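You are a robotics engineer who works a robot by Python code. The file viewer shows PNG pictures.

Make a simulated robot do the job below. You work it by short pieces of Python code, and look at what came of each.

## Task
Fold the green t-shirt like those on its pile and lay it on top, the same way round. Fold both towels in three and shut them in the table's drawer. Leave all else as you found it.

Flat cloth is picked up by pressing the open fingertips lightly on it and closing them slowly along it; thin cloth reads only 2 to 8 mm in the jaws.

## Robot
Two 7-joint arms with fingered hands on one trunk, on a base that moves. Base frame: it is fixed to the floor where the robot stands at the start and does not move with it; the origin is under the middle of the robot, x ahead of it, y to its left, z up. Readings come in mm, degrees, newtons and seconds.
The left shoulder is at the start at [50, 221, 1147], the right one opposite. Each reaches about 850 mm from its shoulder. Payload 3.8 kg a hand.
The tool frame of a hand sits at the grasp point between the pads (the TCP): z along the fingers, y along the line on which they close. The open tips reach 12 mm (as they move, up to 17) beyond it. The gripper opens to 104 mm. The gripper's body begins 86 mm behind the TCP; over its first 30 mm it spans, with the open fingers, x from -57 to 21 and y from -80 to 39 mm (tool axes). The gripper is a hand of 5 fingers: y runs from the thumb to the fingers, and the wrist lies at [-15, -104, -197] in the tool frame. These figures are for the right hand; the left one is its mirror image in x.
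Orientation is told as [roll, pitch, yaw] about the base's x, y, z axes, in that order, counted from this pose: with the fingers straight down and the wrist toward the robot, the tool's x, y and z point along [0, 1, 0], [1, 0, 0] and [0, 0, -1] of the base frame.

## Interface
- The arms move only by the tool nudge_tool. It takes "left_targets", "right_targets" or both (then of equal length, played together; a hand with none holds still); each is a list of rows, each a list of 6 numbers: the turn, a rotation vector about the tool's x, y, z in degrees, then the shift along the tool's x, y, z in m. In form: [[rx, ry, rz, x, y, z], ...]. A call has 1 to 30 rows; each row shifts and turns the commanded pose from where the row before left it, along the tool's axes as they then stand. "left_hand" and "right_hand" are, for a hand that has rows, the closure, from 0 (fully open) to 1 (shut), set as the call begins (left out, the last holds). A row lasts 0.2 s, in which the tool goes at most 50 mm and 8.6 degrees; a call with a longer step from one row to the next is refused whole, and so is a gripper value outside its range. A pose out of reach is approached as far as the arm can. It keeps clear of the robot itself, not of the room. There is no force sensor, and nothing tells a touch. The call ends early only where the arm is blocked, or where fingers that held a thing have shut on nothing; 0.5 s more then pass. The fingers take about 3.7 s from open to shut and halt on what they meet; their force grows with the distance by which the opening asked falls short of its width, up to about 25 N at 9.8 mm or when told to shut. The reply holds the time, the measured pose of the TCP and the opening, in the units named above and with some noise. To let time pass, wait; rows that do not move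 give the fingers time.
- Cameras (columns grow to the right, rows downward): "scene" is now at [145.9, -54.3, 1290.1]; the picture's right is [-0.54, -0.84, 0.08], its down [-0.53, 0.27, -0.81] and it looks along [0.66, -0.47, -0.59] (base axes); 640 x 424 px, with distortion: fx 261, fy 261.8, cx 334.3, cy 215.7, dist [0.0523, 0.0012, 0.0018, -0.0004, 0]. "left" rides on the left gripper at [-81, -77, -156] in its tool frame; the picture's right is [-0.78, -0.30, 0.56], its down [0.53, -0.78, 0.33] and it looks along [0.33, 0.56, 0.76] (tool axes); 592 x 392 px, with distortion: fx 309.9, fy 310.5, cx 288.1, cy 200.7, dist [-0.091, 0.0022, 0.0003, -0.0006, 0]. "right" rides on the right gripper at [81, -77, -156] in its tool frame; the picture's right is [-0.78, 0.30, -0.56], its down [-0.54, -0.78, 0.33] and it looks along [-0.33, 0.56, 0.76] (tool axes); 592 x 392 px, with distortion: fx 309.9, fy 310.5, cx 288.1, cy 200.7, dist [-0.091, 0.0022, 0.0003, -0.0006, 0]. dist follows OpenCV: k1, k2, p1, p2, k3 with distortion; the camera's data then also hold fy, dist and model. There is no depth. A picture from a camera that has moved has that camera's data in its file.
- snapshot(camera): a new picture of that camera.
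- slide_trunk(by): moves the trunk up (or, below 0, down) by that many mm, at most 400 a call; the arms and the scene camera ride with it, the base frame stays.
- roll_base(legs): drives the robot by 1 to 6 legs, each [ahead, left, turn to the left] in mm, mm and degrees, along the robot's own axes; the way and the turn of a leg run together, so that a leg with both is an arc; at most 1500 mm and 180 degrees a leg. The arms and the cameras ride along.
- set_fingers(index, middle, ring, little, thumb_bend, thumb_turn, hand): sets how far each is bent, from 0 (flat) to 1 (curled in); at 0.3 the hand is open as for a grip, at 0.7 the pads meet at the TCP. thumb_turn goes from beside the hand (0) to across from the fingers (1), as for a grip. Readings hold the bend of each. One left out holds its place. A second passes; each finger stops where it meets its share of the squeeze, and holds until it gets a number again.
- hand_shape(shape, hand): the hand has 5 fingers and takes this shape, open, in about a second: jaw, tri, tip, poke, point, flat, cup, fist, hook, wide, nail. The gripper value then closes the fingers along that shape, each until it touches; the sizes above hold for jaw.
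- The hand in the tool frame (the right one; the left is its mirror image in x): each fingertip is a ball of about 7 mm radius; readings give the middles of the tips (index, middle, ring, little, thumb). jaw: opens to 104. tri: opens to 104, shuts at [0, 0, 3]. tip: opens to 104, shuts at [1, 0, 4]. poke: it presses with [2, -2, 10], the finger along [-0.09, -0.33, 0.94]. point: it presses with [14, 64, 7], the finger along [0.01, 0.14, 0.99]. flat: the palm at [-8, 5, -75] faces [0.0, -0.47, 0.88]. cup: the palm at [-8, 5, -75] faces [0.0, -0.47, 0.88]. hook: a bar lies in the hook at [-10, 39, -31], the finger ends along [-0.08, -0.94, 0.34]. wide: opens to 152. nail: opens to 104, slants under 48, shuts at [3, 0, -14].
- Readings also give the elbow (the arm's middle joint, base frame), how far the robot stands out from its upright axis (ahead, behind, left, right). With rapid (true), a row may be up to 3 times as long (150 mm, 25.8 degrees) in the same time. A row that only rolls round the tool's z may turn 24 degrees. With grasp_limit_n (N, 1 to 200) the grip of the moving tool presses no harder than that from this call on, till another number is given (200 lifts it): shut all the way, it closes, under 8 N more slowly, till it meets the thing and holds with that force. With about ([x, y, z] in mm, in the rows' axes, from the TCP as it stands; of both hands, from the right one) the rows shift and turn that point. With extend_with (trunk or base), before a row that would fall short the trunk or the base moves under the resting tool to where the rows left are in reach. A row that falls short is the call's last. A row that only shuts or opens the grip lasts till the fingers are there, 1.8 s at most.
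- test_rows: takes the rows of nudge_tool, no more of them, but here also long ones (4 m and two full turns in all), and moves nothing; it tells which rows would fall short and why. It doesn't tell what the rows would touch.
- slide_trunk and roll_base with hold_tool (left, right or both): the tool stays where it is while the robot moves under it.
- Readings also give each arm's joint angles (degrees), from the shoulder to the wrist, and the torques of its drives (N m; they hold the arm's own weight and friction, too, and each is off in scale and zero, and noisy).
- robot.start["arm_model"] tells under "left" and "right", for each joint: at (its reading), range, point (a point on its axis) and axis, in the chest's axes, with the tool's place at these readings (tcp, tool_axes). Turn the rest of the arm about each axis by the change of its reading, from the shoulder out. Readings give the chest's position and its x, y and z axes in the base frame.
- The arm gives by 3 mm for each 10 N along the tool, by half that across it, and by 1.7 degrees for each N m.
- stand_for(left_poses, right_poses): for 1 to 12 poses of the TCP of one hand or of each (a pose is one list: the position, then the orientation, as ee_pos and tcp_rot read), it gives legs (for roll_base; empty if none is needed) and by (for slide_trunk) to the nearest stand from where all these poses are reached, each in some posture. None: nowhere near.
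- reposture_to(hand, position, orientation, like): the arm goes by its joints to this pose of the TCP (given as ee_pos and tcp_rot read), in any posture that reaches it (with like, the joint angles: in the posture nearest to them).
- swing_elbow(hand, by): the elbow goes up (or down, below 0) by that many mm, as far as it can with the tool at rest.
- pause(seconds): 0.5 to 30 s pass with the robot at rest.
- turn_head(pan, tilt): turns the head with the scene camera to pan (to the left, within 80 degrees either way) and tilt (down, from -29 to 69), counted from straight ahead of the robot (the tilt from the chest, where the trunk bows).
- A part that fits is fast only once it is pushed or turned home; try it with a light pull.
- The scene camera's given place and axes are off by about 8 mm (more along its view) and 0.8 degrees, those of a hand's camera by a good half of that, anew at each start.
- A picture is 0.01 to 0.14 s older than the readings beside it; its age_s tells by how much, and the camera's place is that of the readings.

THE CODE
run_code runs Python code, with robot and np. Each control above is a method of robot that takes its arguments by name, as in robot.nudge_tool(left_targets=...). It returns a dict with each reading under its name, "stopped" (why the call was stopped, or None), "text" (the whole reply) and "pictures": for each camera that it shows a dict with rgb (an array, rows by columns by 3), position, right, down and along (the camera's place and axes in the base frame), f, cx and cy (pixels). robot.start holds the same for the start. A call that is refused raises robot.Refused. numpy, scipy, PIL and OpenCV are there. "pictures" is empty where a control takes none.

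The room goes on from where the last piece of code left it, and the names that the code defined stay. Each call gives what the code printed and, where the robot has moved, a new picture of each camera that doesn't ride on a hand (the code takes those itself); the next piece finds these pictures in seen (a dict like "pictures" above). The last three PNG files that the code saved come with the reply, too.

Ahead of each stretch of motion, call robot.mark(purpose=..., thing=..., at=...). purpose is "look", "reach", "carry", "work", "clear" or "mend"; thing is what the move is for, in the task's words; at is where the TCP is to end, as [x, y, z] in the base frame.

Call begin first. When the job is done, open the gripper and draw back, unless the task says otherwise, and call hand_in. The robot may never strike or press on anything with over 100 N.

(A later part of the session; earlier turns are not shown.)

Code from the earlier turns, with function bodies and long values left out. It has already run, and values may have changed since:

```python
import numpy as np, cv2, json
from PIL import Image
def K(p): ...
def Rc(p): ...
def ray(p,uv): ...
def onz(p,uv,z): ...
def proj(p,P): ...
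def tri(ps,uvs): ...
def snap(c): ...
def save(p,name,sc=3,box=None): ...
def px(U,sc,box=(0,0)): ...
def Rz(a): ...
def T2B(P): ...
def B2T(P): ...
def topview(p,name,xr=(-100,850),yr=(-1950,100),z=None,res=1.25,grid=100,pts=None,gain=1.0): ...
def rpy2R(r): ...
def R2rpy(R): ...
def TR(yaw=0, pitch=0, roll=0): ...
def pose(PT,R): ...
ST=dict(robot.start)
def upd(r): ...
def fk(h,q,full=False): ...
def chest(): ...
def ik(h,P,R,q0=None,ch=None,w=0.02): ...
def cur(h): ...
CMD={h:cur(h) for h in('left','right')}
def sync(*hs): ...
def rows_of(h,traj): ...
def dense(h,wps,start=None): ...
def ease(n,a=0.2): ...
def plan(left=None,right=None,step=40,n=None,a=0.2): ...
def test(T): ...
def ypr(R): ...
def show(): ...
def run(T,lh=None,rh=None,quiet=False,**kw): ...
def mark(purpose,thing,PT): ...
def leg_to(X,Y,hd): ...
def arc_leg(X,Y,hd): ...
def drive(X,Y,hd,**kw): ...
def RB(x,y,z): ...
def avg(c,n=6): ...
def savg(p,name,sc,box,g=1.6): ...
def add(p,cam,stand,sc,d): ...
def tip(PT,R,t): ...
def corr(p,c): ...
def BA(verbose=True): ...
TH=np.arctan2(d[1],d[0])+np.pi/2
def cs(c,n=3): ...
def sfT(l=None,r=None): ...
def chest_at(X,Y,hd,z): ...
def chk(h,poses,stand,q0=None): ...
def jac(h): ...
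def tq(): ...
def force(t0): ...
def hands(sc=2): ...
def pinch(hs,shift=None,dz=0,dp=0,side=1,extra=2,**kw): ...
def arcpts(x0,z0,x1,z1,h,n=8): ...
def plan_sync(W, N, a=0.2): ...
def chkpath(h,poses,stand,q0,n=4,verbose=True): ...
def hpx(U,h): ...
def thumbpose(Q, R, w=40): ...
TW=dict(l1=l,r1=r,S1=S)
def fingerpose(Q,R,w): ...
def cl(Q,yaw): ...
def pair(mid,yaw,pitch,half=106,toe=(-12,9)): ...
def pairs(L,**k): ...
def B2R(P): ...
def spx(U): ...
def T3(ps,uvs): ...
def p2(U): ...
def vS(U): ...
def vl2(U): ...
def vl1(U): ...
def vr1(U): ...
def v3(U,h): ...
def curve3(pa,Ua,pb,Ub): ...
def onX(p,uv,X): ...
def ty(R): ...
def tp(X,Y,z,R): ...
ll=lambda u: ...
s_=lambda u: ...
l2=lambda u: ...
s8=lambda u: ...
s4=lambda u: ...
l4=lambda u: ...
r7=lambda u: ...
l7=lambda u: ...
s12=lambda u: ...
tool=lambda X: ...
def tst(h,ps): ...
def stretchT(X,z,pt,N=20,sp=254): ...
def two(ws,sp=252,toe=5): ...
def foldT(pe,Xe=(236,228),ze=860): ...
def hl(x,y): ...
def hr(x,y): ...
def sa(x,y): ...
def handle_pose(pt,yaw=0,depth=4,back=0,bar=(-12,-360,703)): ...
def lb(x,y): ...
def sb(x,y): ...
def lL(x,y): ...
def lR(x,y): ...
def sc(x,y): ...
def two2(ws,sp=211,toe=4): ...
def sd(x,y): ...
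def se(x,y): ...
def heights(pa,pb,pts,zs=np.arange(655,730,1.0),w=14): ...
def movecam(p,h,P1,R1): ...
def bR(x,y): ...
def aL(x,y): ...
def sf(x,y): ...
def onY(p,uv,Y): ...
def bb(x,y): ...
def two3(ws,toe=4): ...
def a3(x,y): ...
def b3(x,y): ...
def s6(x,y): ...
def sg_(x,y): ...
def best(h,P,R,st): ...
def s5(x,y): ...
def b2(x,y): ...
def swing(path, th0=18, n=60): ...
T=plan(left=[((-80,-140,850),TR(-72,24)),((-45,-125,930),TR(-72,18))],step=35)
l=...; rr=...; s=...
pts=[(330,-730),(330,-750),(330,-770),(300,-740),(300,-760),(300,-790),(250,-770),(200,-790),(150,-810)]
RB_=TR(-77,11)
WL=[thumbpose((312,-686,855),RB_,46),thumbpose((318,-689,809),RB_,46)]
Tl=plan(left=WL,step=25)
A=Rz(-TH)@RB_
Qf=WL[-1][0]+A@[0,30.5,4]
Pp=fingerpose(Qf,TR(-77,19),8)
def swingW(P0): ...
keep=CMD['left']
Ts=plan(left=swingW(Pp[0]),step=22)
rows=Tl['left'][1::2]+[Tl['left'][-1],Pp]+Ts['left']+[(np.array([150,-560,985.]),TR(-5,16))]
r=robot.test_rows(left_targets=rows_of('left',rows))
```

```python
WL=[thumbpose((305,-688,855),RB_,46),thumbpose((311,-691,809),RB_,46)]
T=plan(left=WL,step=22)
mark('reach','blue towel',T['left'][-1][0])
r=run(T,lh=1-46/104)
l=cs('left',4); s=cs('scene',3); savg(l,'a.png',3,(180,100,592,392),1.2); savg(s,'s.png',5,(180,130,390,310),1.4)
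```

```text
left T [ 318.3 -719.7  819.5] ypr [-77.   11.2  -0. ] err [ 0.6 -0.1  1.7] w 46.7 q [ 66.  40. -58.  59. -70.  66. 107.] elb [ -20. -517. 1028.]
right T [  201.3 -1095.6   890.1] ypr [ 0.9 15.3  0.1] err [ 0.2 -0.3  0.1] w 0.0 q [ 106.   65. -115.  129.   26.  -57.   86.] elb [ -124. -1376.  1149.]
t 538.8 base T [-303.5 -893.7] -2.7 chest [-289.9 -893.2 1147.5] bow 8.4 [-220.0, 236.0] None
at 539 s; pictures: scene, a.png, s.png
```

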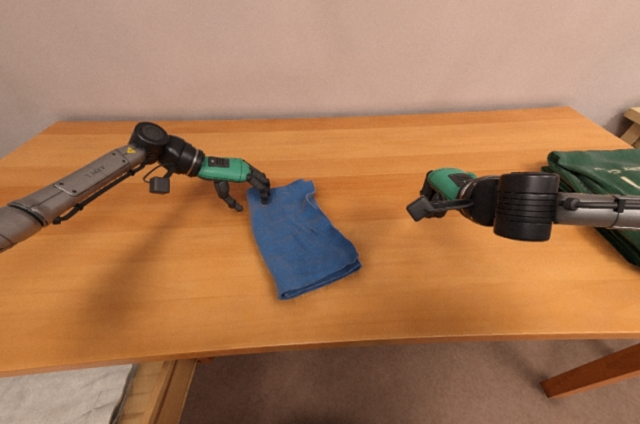

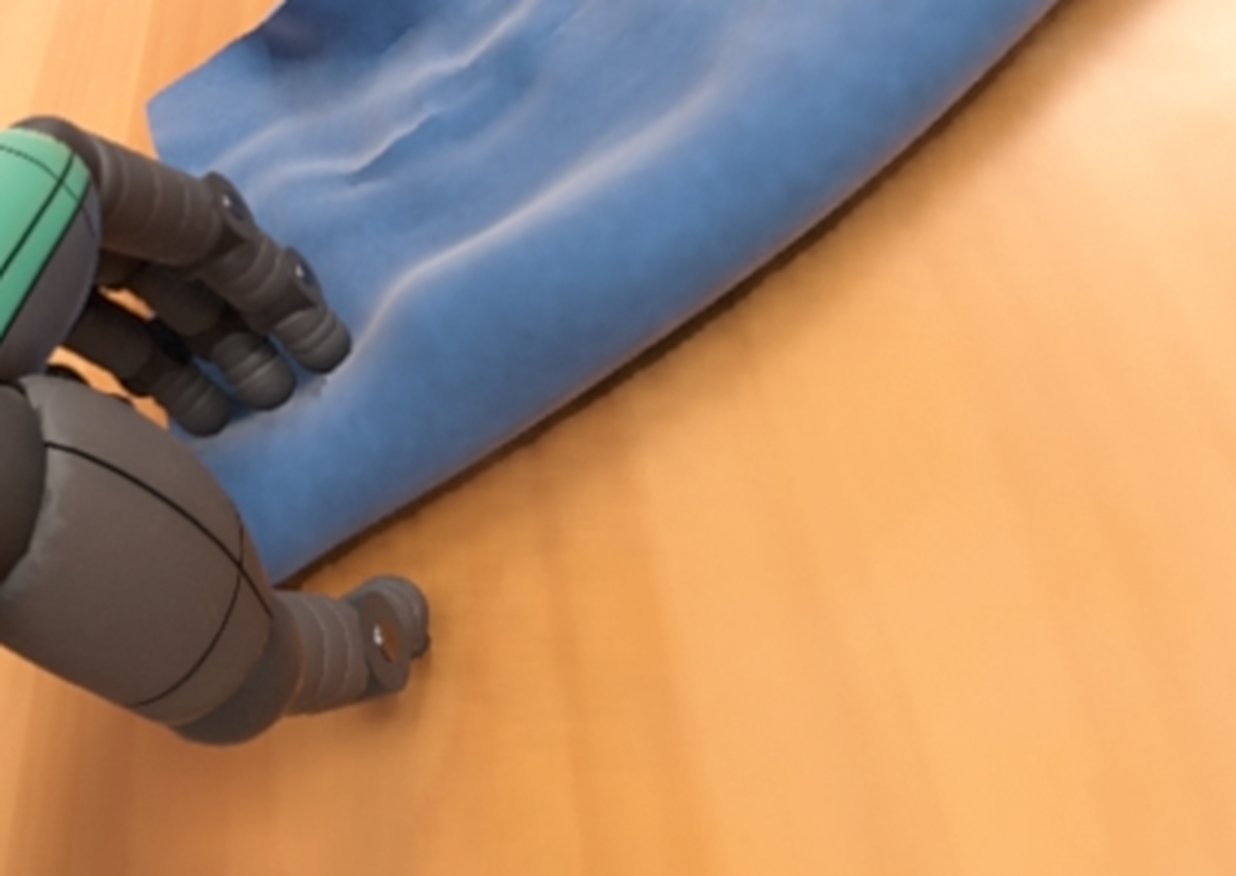

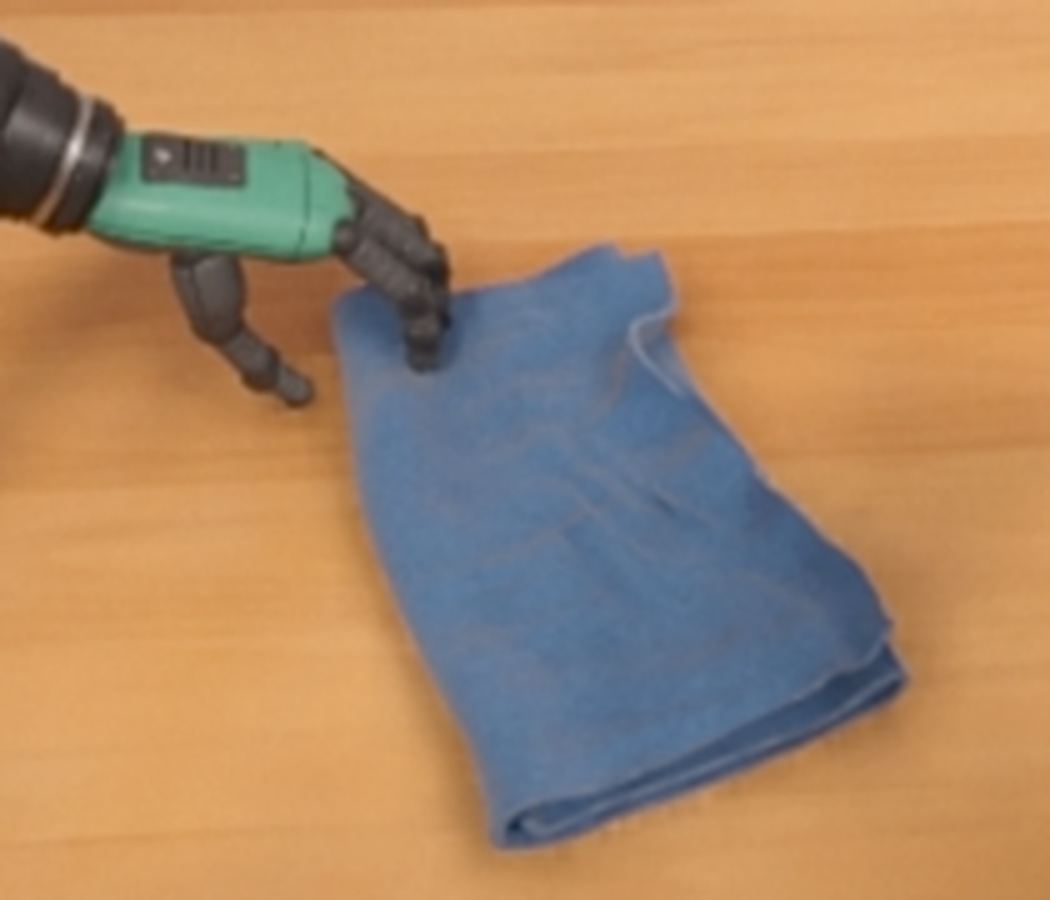

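```python
def foldpinch(hs,yaws,w0,zf,zt=None):
    T={h:[] for h in hs}; pre={}
    for h in hs:
        Q=CMD[h][0]+Rz(-TH)@CMD[h][1]@[0,w0/2+7.5,4]; Q[2]=zf
        pre[h]=[fingerpose(Q,TR(yaws[h],np.degrees(np.arcsin(6.0/(w0+15)))),w0)]*1
        for i in range(int(np.ceil((w0-8)/5.6))+3):
            w=max(7,w0-5.6*(i+1)); pt=min(17,np.degrees(np.arcsin(6.0/(w+15))))
            T[h].append(fingerpose(Q,TR(yaws[h],pt),w))
    run(pre,quiet=True)
    return run(T,lh=1 if 'left' in hs else None,rh=1 if 'right' in hs else None)
r=foldpinch(['left'],{'left':-77},46,815.3)
print(ST['left_fingertips'])
l=cs('left',4); s=cs('scene',3); savg(l,'a.png',3,(180,100,592,392),1.2); savg(s,'s.png',5,(180,130,390,310),1.4)
```

```text
left T [ 322.8 -739.1  820.8] ypr [-77.2  15.8   0.4] err [ 0.9 -0.9  4.7] w 5.7 q [ 65.  38. -56.  58. -67.  65. 104.] elb [ -18. -524. 1020.]
right T [  201.  -1096.    890.1] ypr [ 0.9 15.3  0.2] err [-0.1 -0.7  0.1] w 0.0 q [ 106.   65. -115.  129.   26.  -57.   86.] elb [ -125. -1377.  1149.]
t 542.0 base T [-303.4 -893.8] -2.7 chest [-290.3 -893.5 1147.4] bow 8.4 [-220.0, 236.0] None
[[-7.7, 6.3, 4.8], [10.7, 5.4, 4.2], [27.9, -0.3, 0.7], [43.3, 1.6, -12.4], [-1.1, -20.1, 3.1]]
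at 542 s; pictures: scene, a.png, s.png
```

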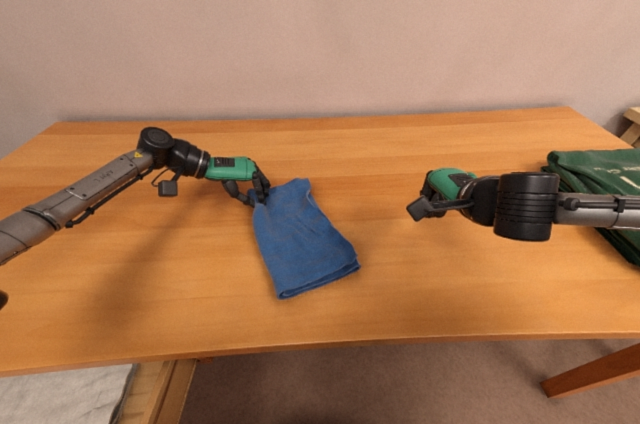

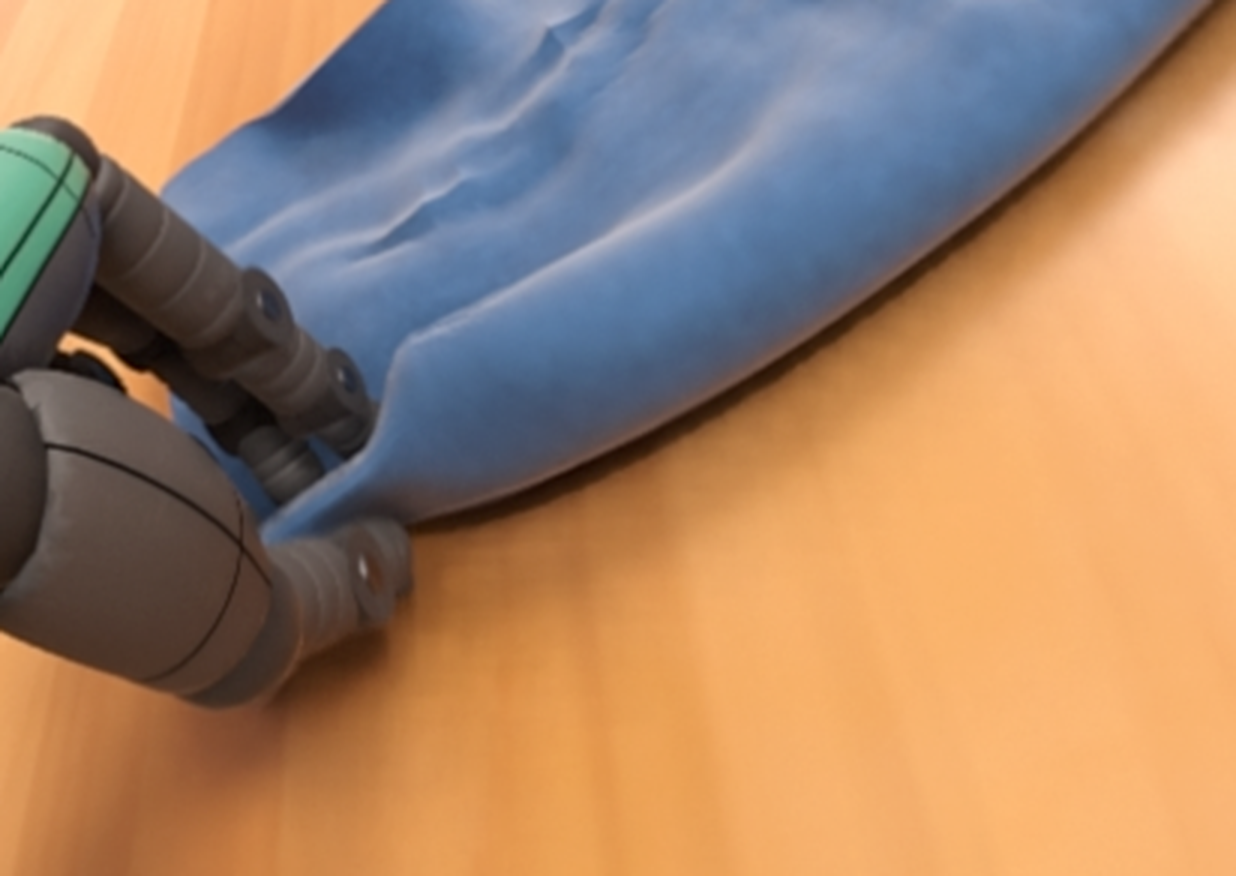

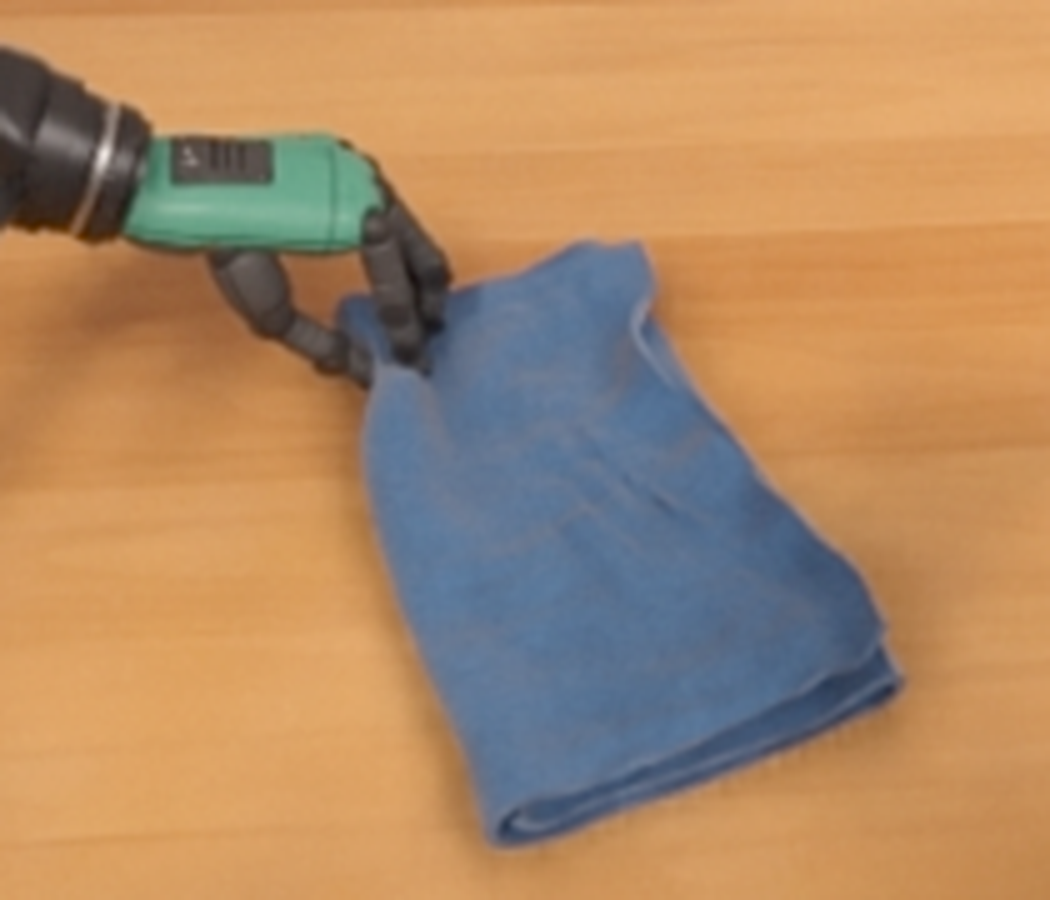

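```python
P0=CMD['left'][0]
WL=[(P0+[-2,14,10],TR(-74,18)),(np.array([296,-662,829]),TR(-60,19)),(np.array([243,-598,829]),TR(-40,19)),(np.array([150,-560,828]),TR(-13,19))]
WR=[((140,-980,905),TR(0,14)),((75,-850,900),TR(-6,12))]
T=plan(left=WL,right=WR,step=17)
r=robot.test_rows(**{h+'_targets':rows_of(h,T[h]) for h in T}); print(len(T['left']),r['text'][:300].split('\n')[0])
if 'every row' in r['text']:
    mark('carry','blue towel',T['left'][-1][0])
    r=run(T,rh=1-46/104)
    print(ST['left_fingertips'])
    s=cs('scene',6); l=cs('left',4); rr=cs('right',4)
    Image.fromarray(np.hstack([l['rgb'],rr['rgb']])).resize((1776,588),Image.LANCZOS).save('lr.png')
    topview(s,'t.png',xr=(0,450),yr=(-1000,-400),z=815,res=0.6,grid=50,gain=1.3)
```

```text
21 every row is in reach
left T [ 151.  -560.5  828.3] ypr [-13.1  18.8   0.2] err [ 1.  -0.5  0.3] w 0.0 q [ -10.   13.   30.  128. -134.   64.  154.] elb [-302. -591.  867.]
right T [  75.6 -850.   900.3] ypr [-5.9 11.9 -0.2] err [0.6 0.  0.3] w 46.0 q [  97.   11. -102.  126.   38. -105.  116.] elb [   30. -1159.  1128.]
t 548.0 base T [-303.5 -893.7] -2.7 chest [-289.1 -893.2 1146.8] bow 8.5 [-220.0, 236.0] None
[[-6.0, 5.5, 5.0], [13.9, 3.8, 6.4], [28.9, 3.5, 2.1], [43.3, 1.6, -12.4], [3.6, -15.5, 3.3]]
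at 548 s; pictures: scene, lr.png, t.png
```

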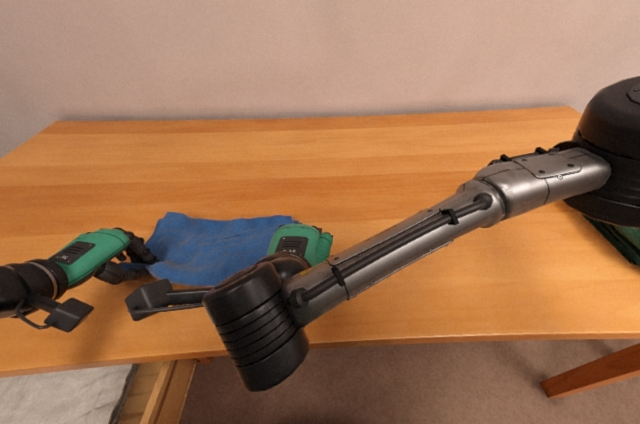

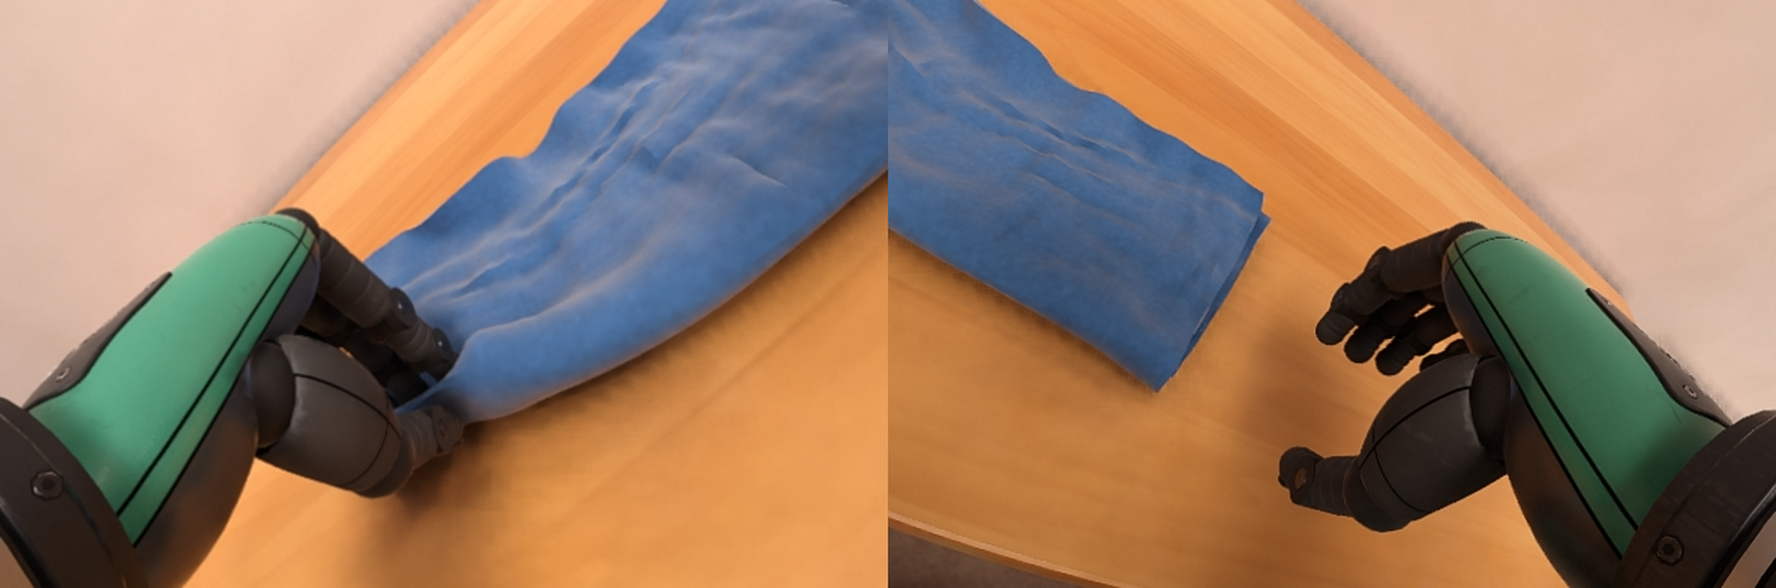

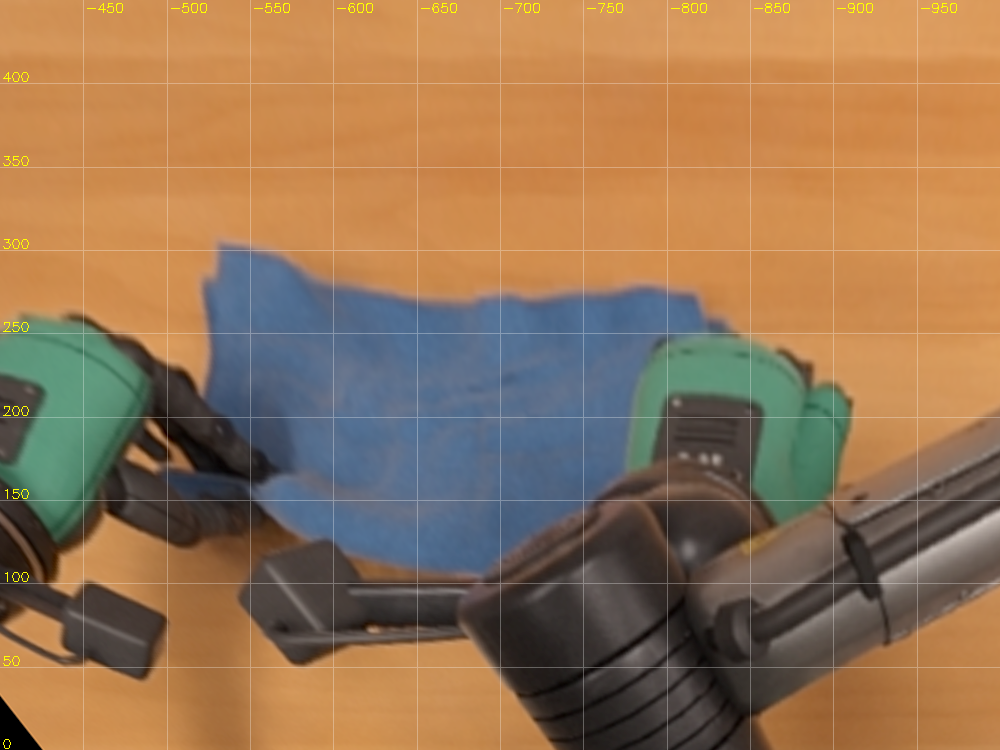

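```python
F=B2T(onz(rr,np.array([lR(1156,391),lR(1100,356),lR(1030,313),lR(960,270),lR(890,231)]),810)); print(F.round(0).tolist())
print(B2T(onz(l,np.array([lL(490,420),lL(600,378),lL(720,305),lL(886,172)]),810)).round(0).tolist())
print('far',B2T(onz(rr,np.array([lR(1263,192),lR(1271,218)]),822)).round(0).tolist())
for ps in ([((150,-560,985),TR(-8,16))],[((150,-560,985),TR(-8,16)),((190,-680,1000),TR(-7,14)),((220,-800,960),TR(-7,14)),((230,-800,850),TR(-7,14)),((30,-790,706),TR(-7,-8))]):
    r=robot.test_rows(left_targets=rows_of('left',[(np.array(p,float),R) for p,R in ps])); print(r['text'][:400].split('\n')[0])
```

```text
[[94.0, -805.0, 810.0], [99.0, -772.0, 810.0], [105.0, -733.0, 810.0], [109.0, -696.0, 810.0], [111.0, -660.0, 810.0]]
[[134.0, -568.0, 810.0], [116.0, -612.0, 810.0], [106.0, -657.0, 810.0], [101.0, -725.0, 810.0]]
far [[276.0, -825.0, 822.0], [254.0, -837.0, 822.0]]
every row is in reach
left hand would fall short: row 2, 3, 4, 5 (row 2: joint 5, 7 at its end (1 is at the shoulder); short by 32.0 mm and 1.0 degrees; another posture of the arm reaches the last pose; with extend_with the robot looks for a place from which the rows are in reach)
at 548 s; pictures: scene
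```

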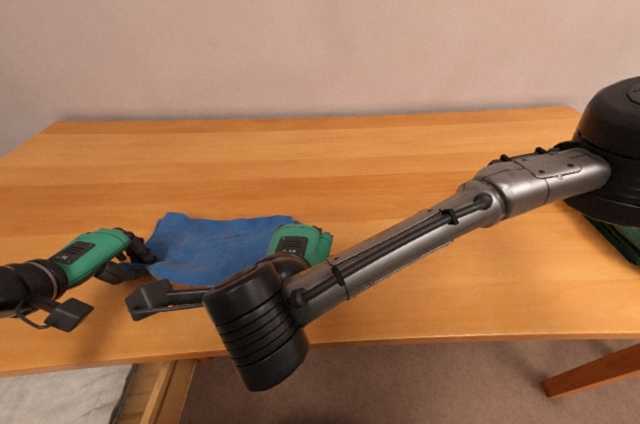

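```python
def tr(h,ps):
    r=robot.test_rows(**{h+'_targets':rows_of(h,[(np.array(p,float),R) for p,R in ps])}); print(h,r['text'][:260].split('\n')[0]); return 'every row' in r['text']
dx=290  # this stand is 290 nearer the table than the placing stand
for Yl in(-560,-600,-640):
    print(Yl)
    tr('left',[((150,-560,985),TR(-8,16)),((-60+dx,Yl,985),TR(-7,14)),((-50+dx,Yl,860),TR(-7,14)),((-120+dx,Yl,820),TR(-7,12)),((-200+dx,Yl,770),TR(-7,4)),((-262+dx,Yl,706),TR(-7,-8))])
    tr('right',[((115,-757,820),TR(-6,10)),((140,-760,985),TR(0,16)),((-60+dx,Yl-203,985),TR(1,14)),((-50+dx,Yl-203,860),TR(1,14)),((-120+dx,Yl-203,820),TR(1,12)),((-200+dx,Yl-203,770),TR(1,4)),((-262+dx,Yl-203,706),TR(1,-8))])
```

```text
-560
left every row is in reach
right every row is in reach
-600
left every row is in reach
right every row is in reach
-640
left every row is in reach
right every row is in reach
at 548 s; pictures: scene
```

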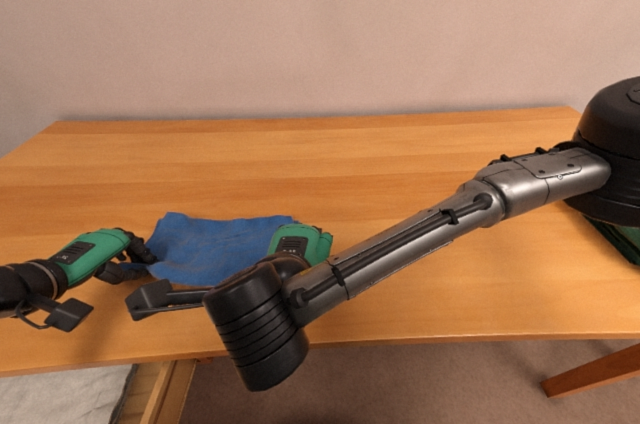

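```python
RR=TR(-2,6.5)
W=[thumbpose((78,-763,858),RR,46),thumbpose((83,-760,810),RR,46)]
T=plan(right=W,step=22)
r=robot.test_rows(right_targets=rows_of('right',T['right'])); print(r['text'][:260].split('\n')[0])
if 'every row' in r['text']:
    mark('reach','blue towel',T['right'][-1][0])
    r=run(T)
    l,rr=hands()
```

```text
every row is in reach
left T [ 150.6 -560.6  827.4] ypr [-13.2  18.8   0.2] err [ 0.6 -0.6 -0.6] w 0.0 q [ -10.   13.   30.  128. -134.   64.  153.] elb [-302. -591.  867.]
right T [ 113.3 -761.1  818.5] ypr [-1.7  6.6  0.2] err [ 0.3 -0.1  2.1] w 46.0 q [  85.   -1. -103.  100.   32.  -92.  106.] elb [   23. -1093.  1067.]
t 550.2 base T [-303.5 -893.7] -2.7 chest [-289.6 -893.5 1147.1] bow 8.4 [-220.0, 236.0] None
at 550 s; pictures: scene, h.png
```

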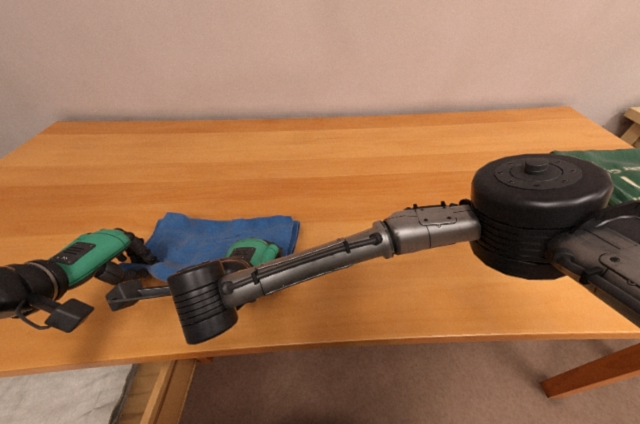

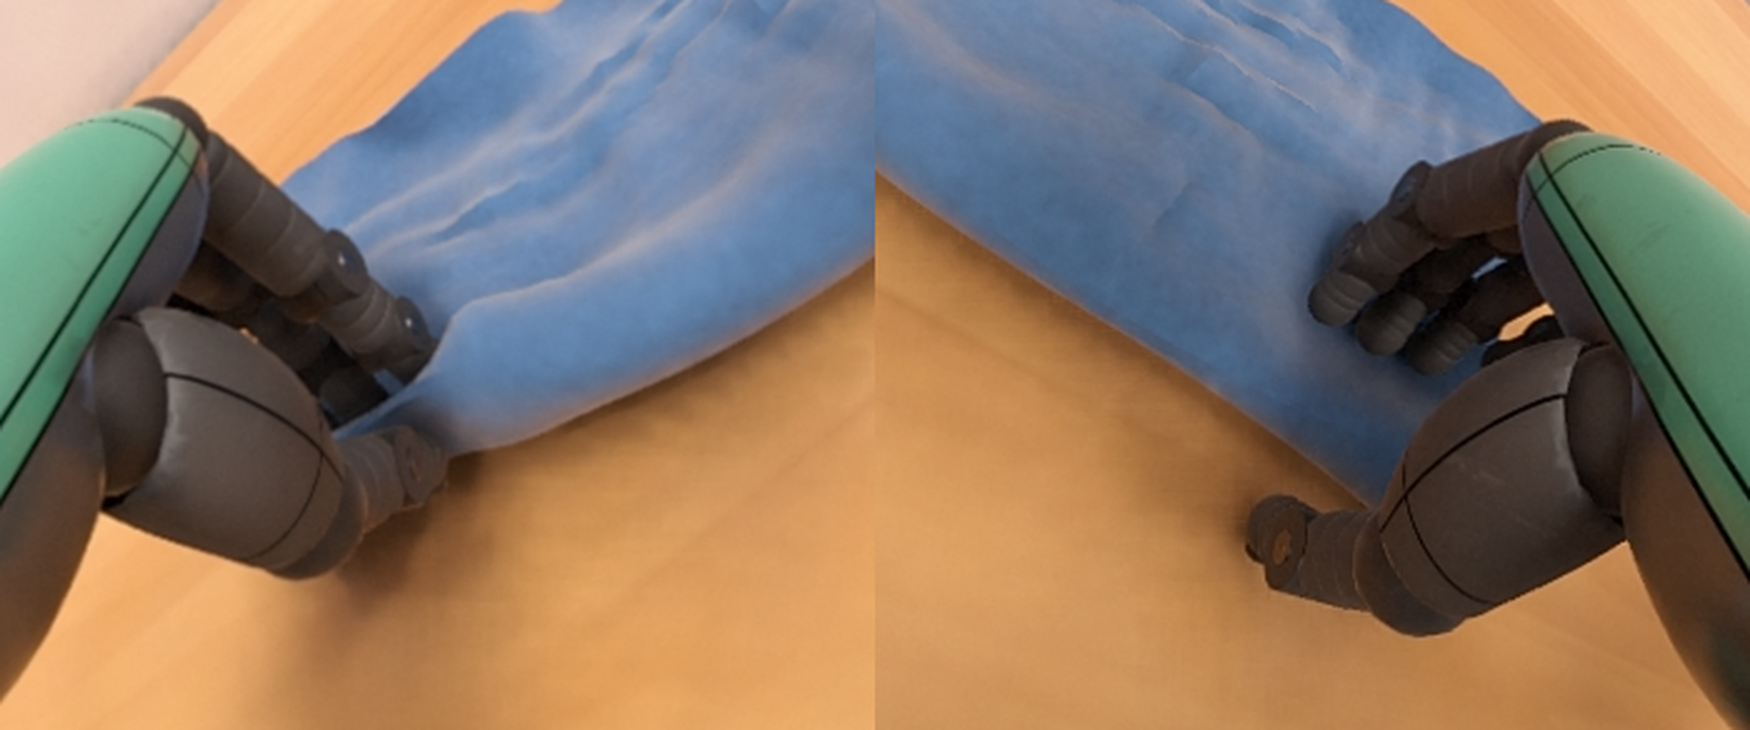

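```python
r=foldpinch(['right'],{'right':-2},46,816.3)
print(ST['left_fingertips'],ST['right_fingertips'])
l,rr=hands()
```

```text
left T [ 150.4 -560.4  827.6] ypr [-13.2  18.8   0.2] err [ 0.4 -0.4 -0.4] w 0.0 q [ -10.   13.   30.  128. -134.   64.  153.] elb [-302. -591.  867.]
right T [ 131.6 -760.7  820.7] ypr [-1.7 15.9  0.2] err [-0.4  1.   3.6] w 1.5 q [  81.   -2. -104.   99.   20.  -94.  106.] elb [   17. -1092.  1048.]
t 553.4 base T [-303.5 -893.7] -2.7 chest [-290.  -893.3 1146.7] bow 8.4 [-220.0, 236.0] None
[[-6.0, 5.5, 5.0], [13.9, 3.8, 6.4], [28.9, 3.5, 2.1], [43.3, 1.6, -12.4], [3.6, -15.5, 3.3]] [[5.1, 6.3, 5.5], [-13.3, 5.1, 4.1], [-28.4, 0.9, 0.5], [-43.0, 1.8, -11.2], [-1.7, -16.4, 3.0]]
at 553 s; pictures: scene, h.png
```

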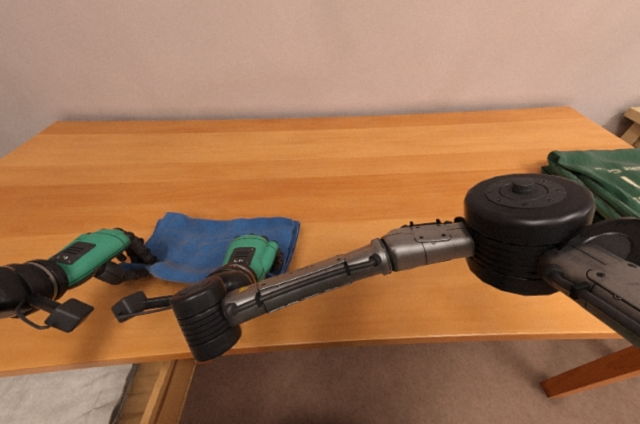

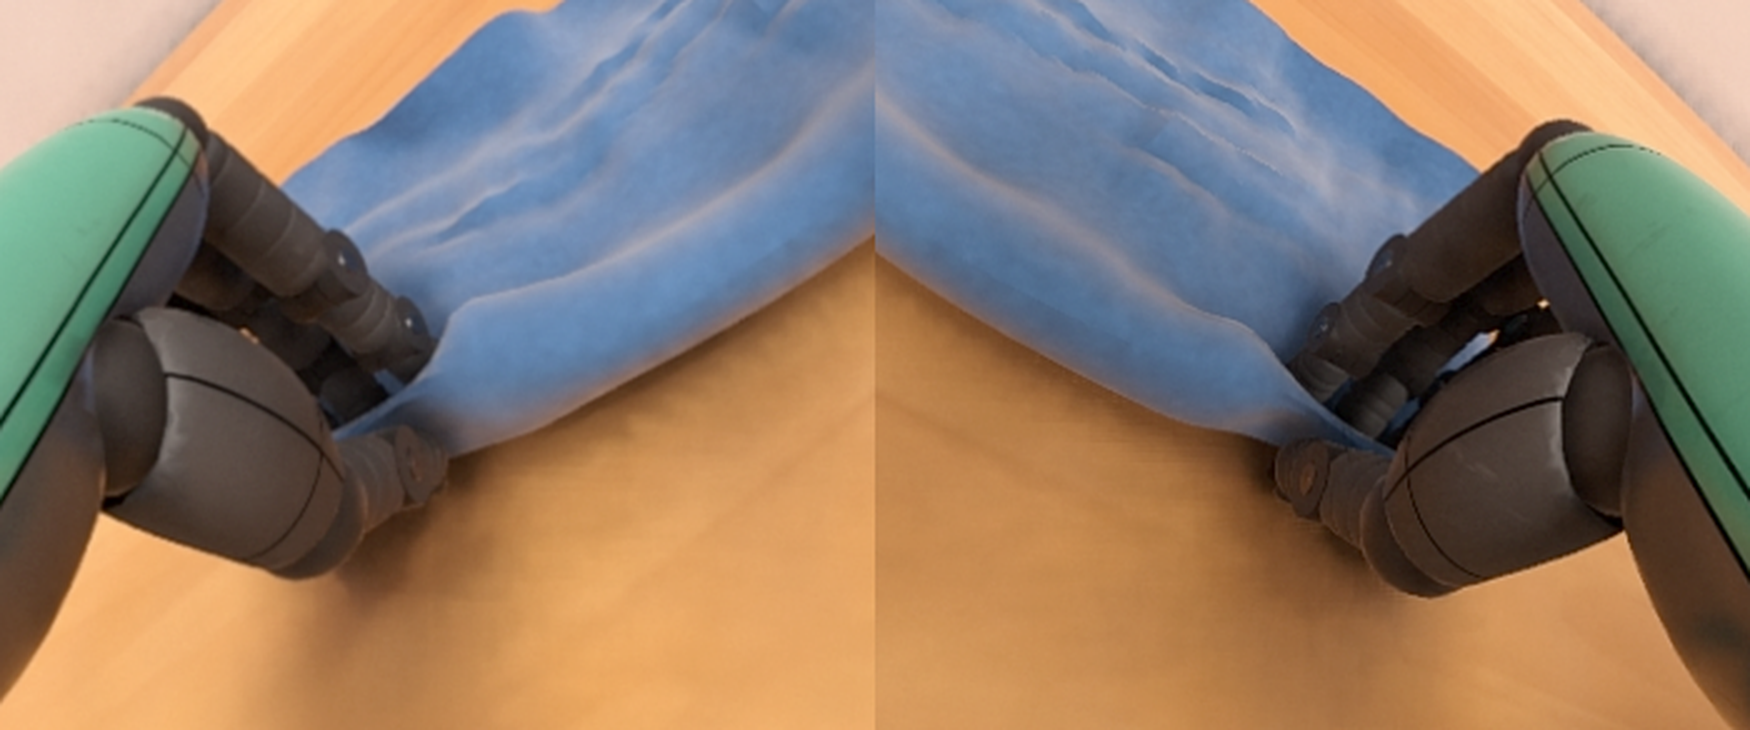

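```python
W={'left':[((175,-568,890),TR(-10,18)),((215,-592,960),TR(-8,16)),((240,-614,1005),TR(-7.7,14))],
   'right':[((162,-770,886),TR(0,17)),((205,-796,960),TR(1,16)),((230.5,-818,1005),TR(1.3,14))]}
T=plan_sync(W,14)
r=robot.test_rows(**{h+'_targets':rows_of(h,T[h]) for h in T}); print(r['text'][:300].split('\n')[0])
if 'every row' in r['text']:
    mark('carry','blue towel',(-60,-470,1005))
    r=run(T)
    print(ST['left_fingertips'],ST['right_fingertips'])
    s=cs('scene',2); l=cs('left',2); rr=cs('right',2)
    Image.fromarray(np.hstack([l['rgb'],rr['rgb']])).resize((1776,588),Image.LANCZOS).save('lr.png')
```

```text
every row is in reach
left T [ 240.7 -614.3 1003.7] ypr [-7.9 14.2 -0.1] err [ 0.7 -0.3 -1.3] w 0.0 q [  34.   13.   15.  123. -158.  100.  172.] elb [ -89. -609.  898.]
right T [ 231.6 -818.1 1005. ] ypr [ 1.2 13.9 -0.1] err [ 1.1 -0.1  0. ] w 0.0 q [ 98.  12. -84. 100.  40. -89.  82.] elb [   30. -1159.  1140.]
t 557.2 base T [-303.5 -893.7] -2.7 chest [-289.3 -893.1 1147.1] bow 8.5 [-220.0, 236.0] None
[[-5.4, 4.0, 5.2], [13.9, 3.8, 6.4], [28.9, 3.5, 2.1], [43.3, 1.6, -12.4], [4.6, -15.4, 3.2]] [[6.5, 3.7, 4.8], [-14.0, 4.0, 5.7], [-27.7, -0.4, 1.5], [-43.0, 1.8, -11.2], [-0.1, -14.9, 2.6]]
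at 557 s; pictures: scene, lr.png
```

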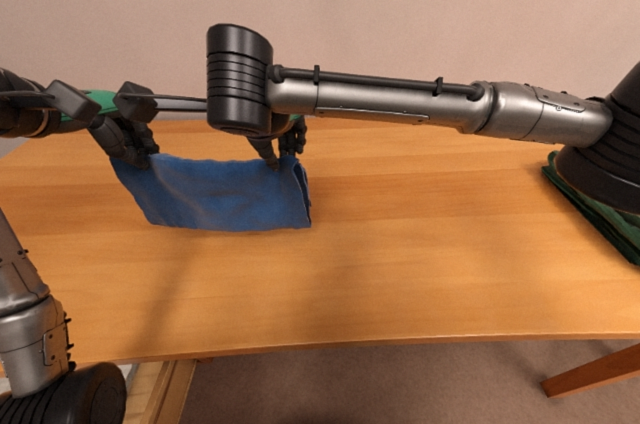

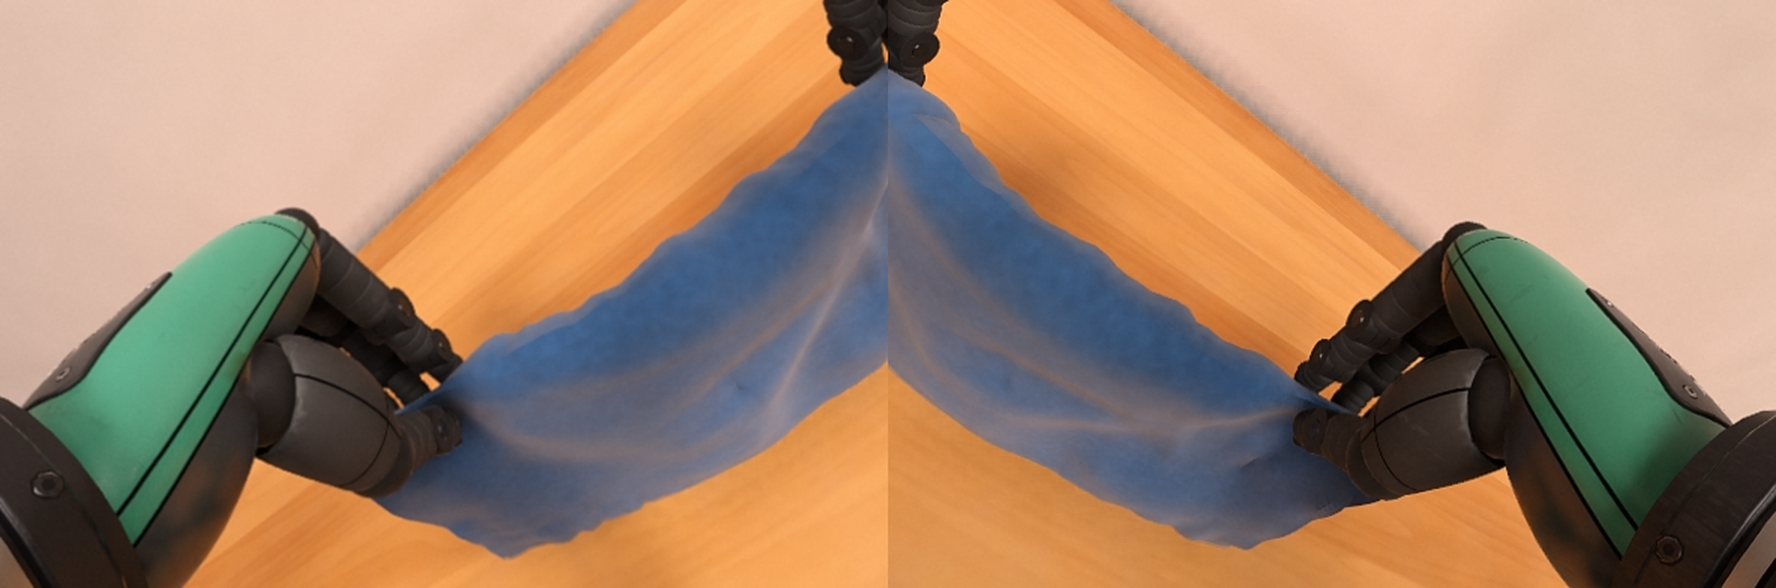

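```python
s=cs('scene',3); l=cs('left',3); rr=cs('right',3)
savg(s,'s.png',5,(95,130,325,245),1.5)
Image.fromarray(np.hstack([l['rgb'],rr['rgb']])).resize((1776,588),Image.LANCZOS).save('lr.png')
TW['b2']=(s,l,rr)
print(T3([l,s],[lL(505,557),(152,224)]),T3([rr,s],[lR(1248,549),(308,227)]))
upd(robot.roll_base(legs=[arc_leg(-595,-888,0),[0,318,0]])); sync(); show()
```

```text
(array([ 225.8, -549.6,  857.9]), [1.9, 1.9]) (array([ 205.8, -866.8,  861.2]), [8.4, 8.4])
left T [ -66.7 -261.9 1003.6] ypr [-5.  14.2 -0.1] err [0. 0. 0.] w 0.0 q [  34.   13.   15.  123. -158.  100.  172.] elb [-396. -274.  898.]
right T [ -65.1 -465.1 1004.7] ypr [ 4.1 13.9 -0.1] err [0. 0. 0.] w 0.0 q [ 98.  12. -84. 100.  40. -89.  82.] elb [-249. -818. 1140.]
t 564.4 base T [-594.8 -571.6] 0.3 chest [-581.5 -566.2 1147. ] bow 8.5 [-220.0, 237.0] None
at 564 s; pictures: scene, s.png, lr.png
```

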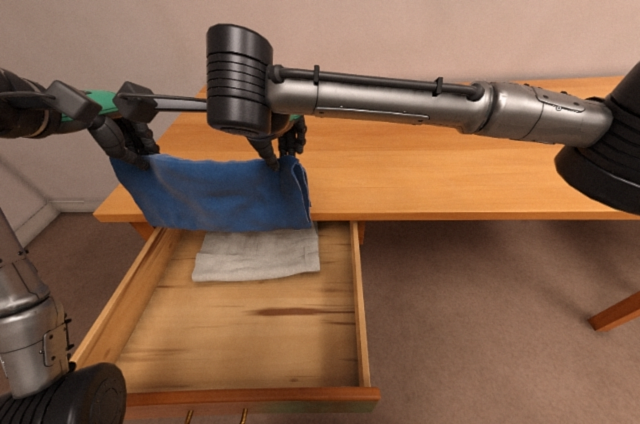

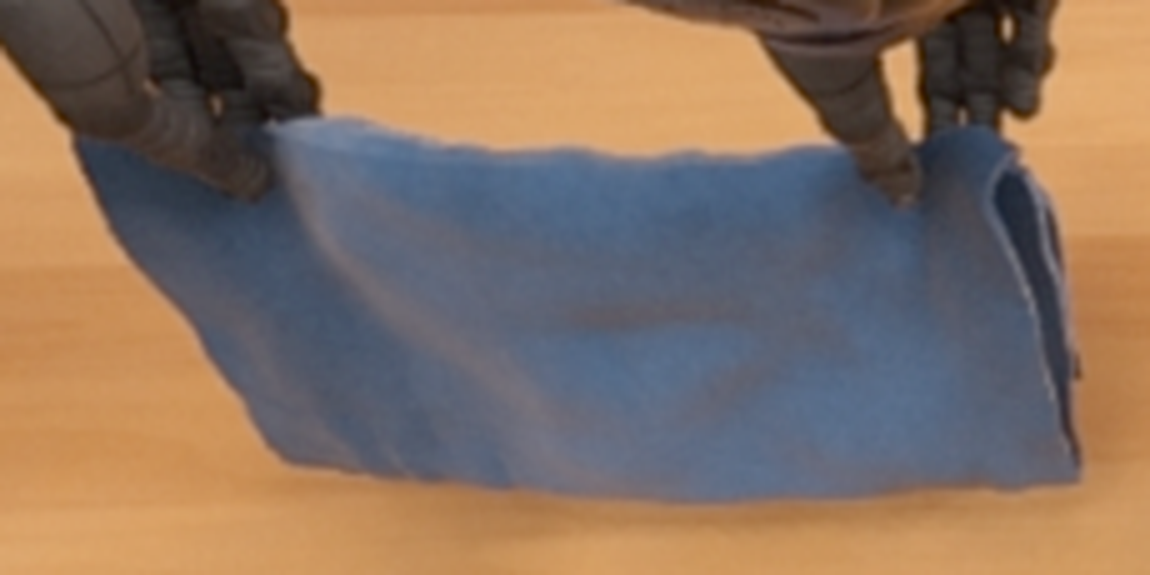

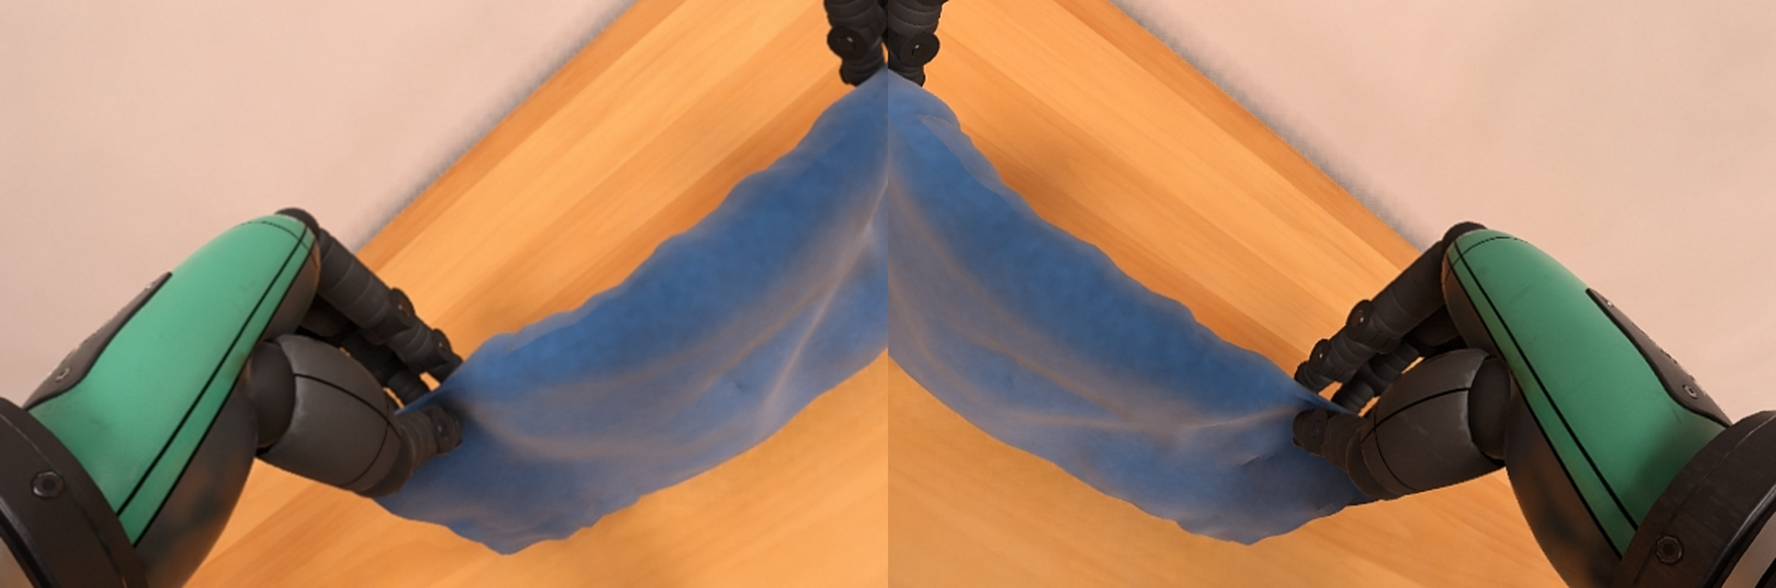

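```python
import inspect
show()
```

```text
left T [ -66.7 -261.9 1003.6] ypr [-5.  14.2 -0.1] err [0. 0. 0.] w 0.0 q [  34.   13.   15.  123. -158.  100.  172.] elb [-396. -274.  898.]
right T [ -65.1 -465.1 1004.7] ypr [ 4.1 13.9 -0.1] err [0. 0. 0.] w 0.0 q [ 98.  12. -84. 100.  40. -89.  82.] elb [-249. -818. 1140.]
t 564.4 base T [-594.8 -571.6] 0.3 chest [-581.5 -566.2 1147. ] bow 8.5 [-220.0, 237.0] None
at 564 s; pictures: none, as the robot has not moved
```

```python
s=cs('scene',3); savg(s,'s.png',2,(0,0,640,424),1.3)
l=cs('left',2); r=cs('right',2)
im=np.hstack([l['rgb'],r['rgb']]); im=(255*(im/255.)**(1/1.3)).astype(np.uint8)
Image.fromarray(im).resize((1776,588),Image.LANCZOS).save('lr.png')
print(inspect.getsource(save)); print(lL, lR)
```

```text
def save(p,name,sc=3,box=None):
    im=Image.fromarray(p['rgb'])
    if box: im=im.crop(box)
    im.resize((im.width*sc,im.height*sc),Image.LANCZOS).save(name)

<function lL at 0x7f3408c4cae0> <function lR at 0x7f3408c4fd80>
at 567 s; pictures: s.png, lr.png
```

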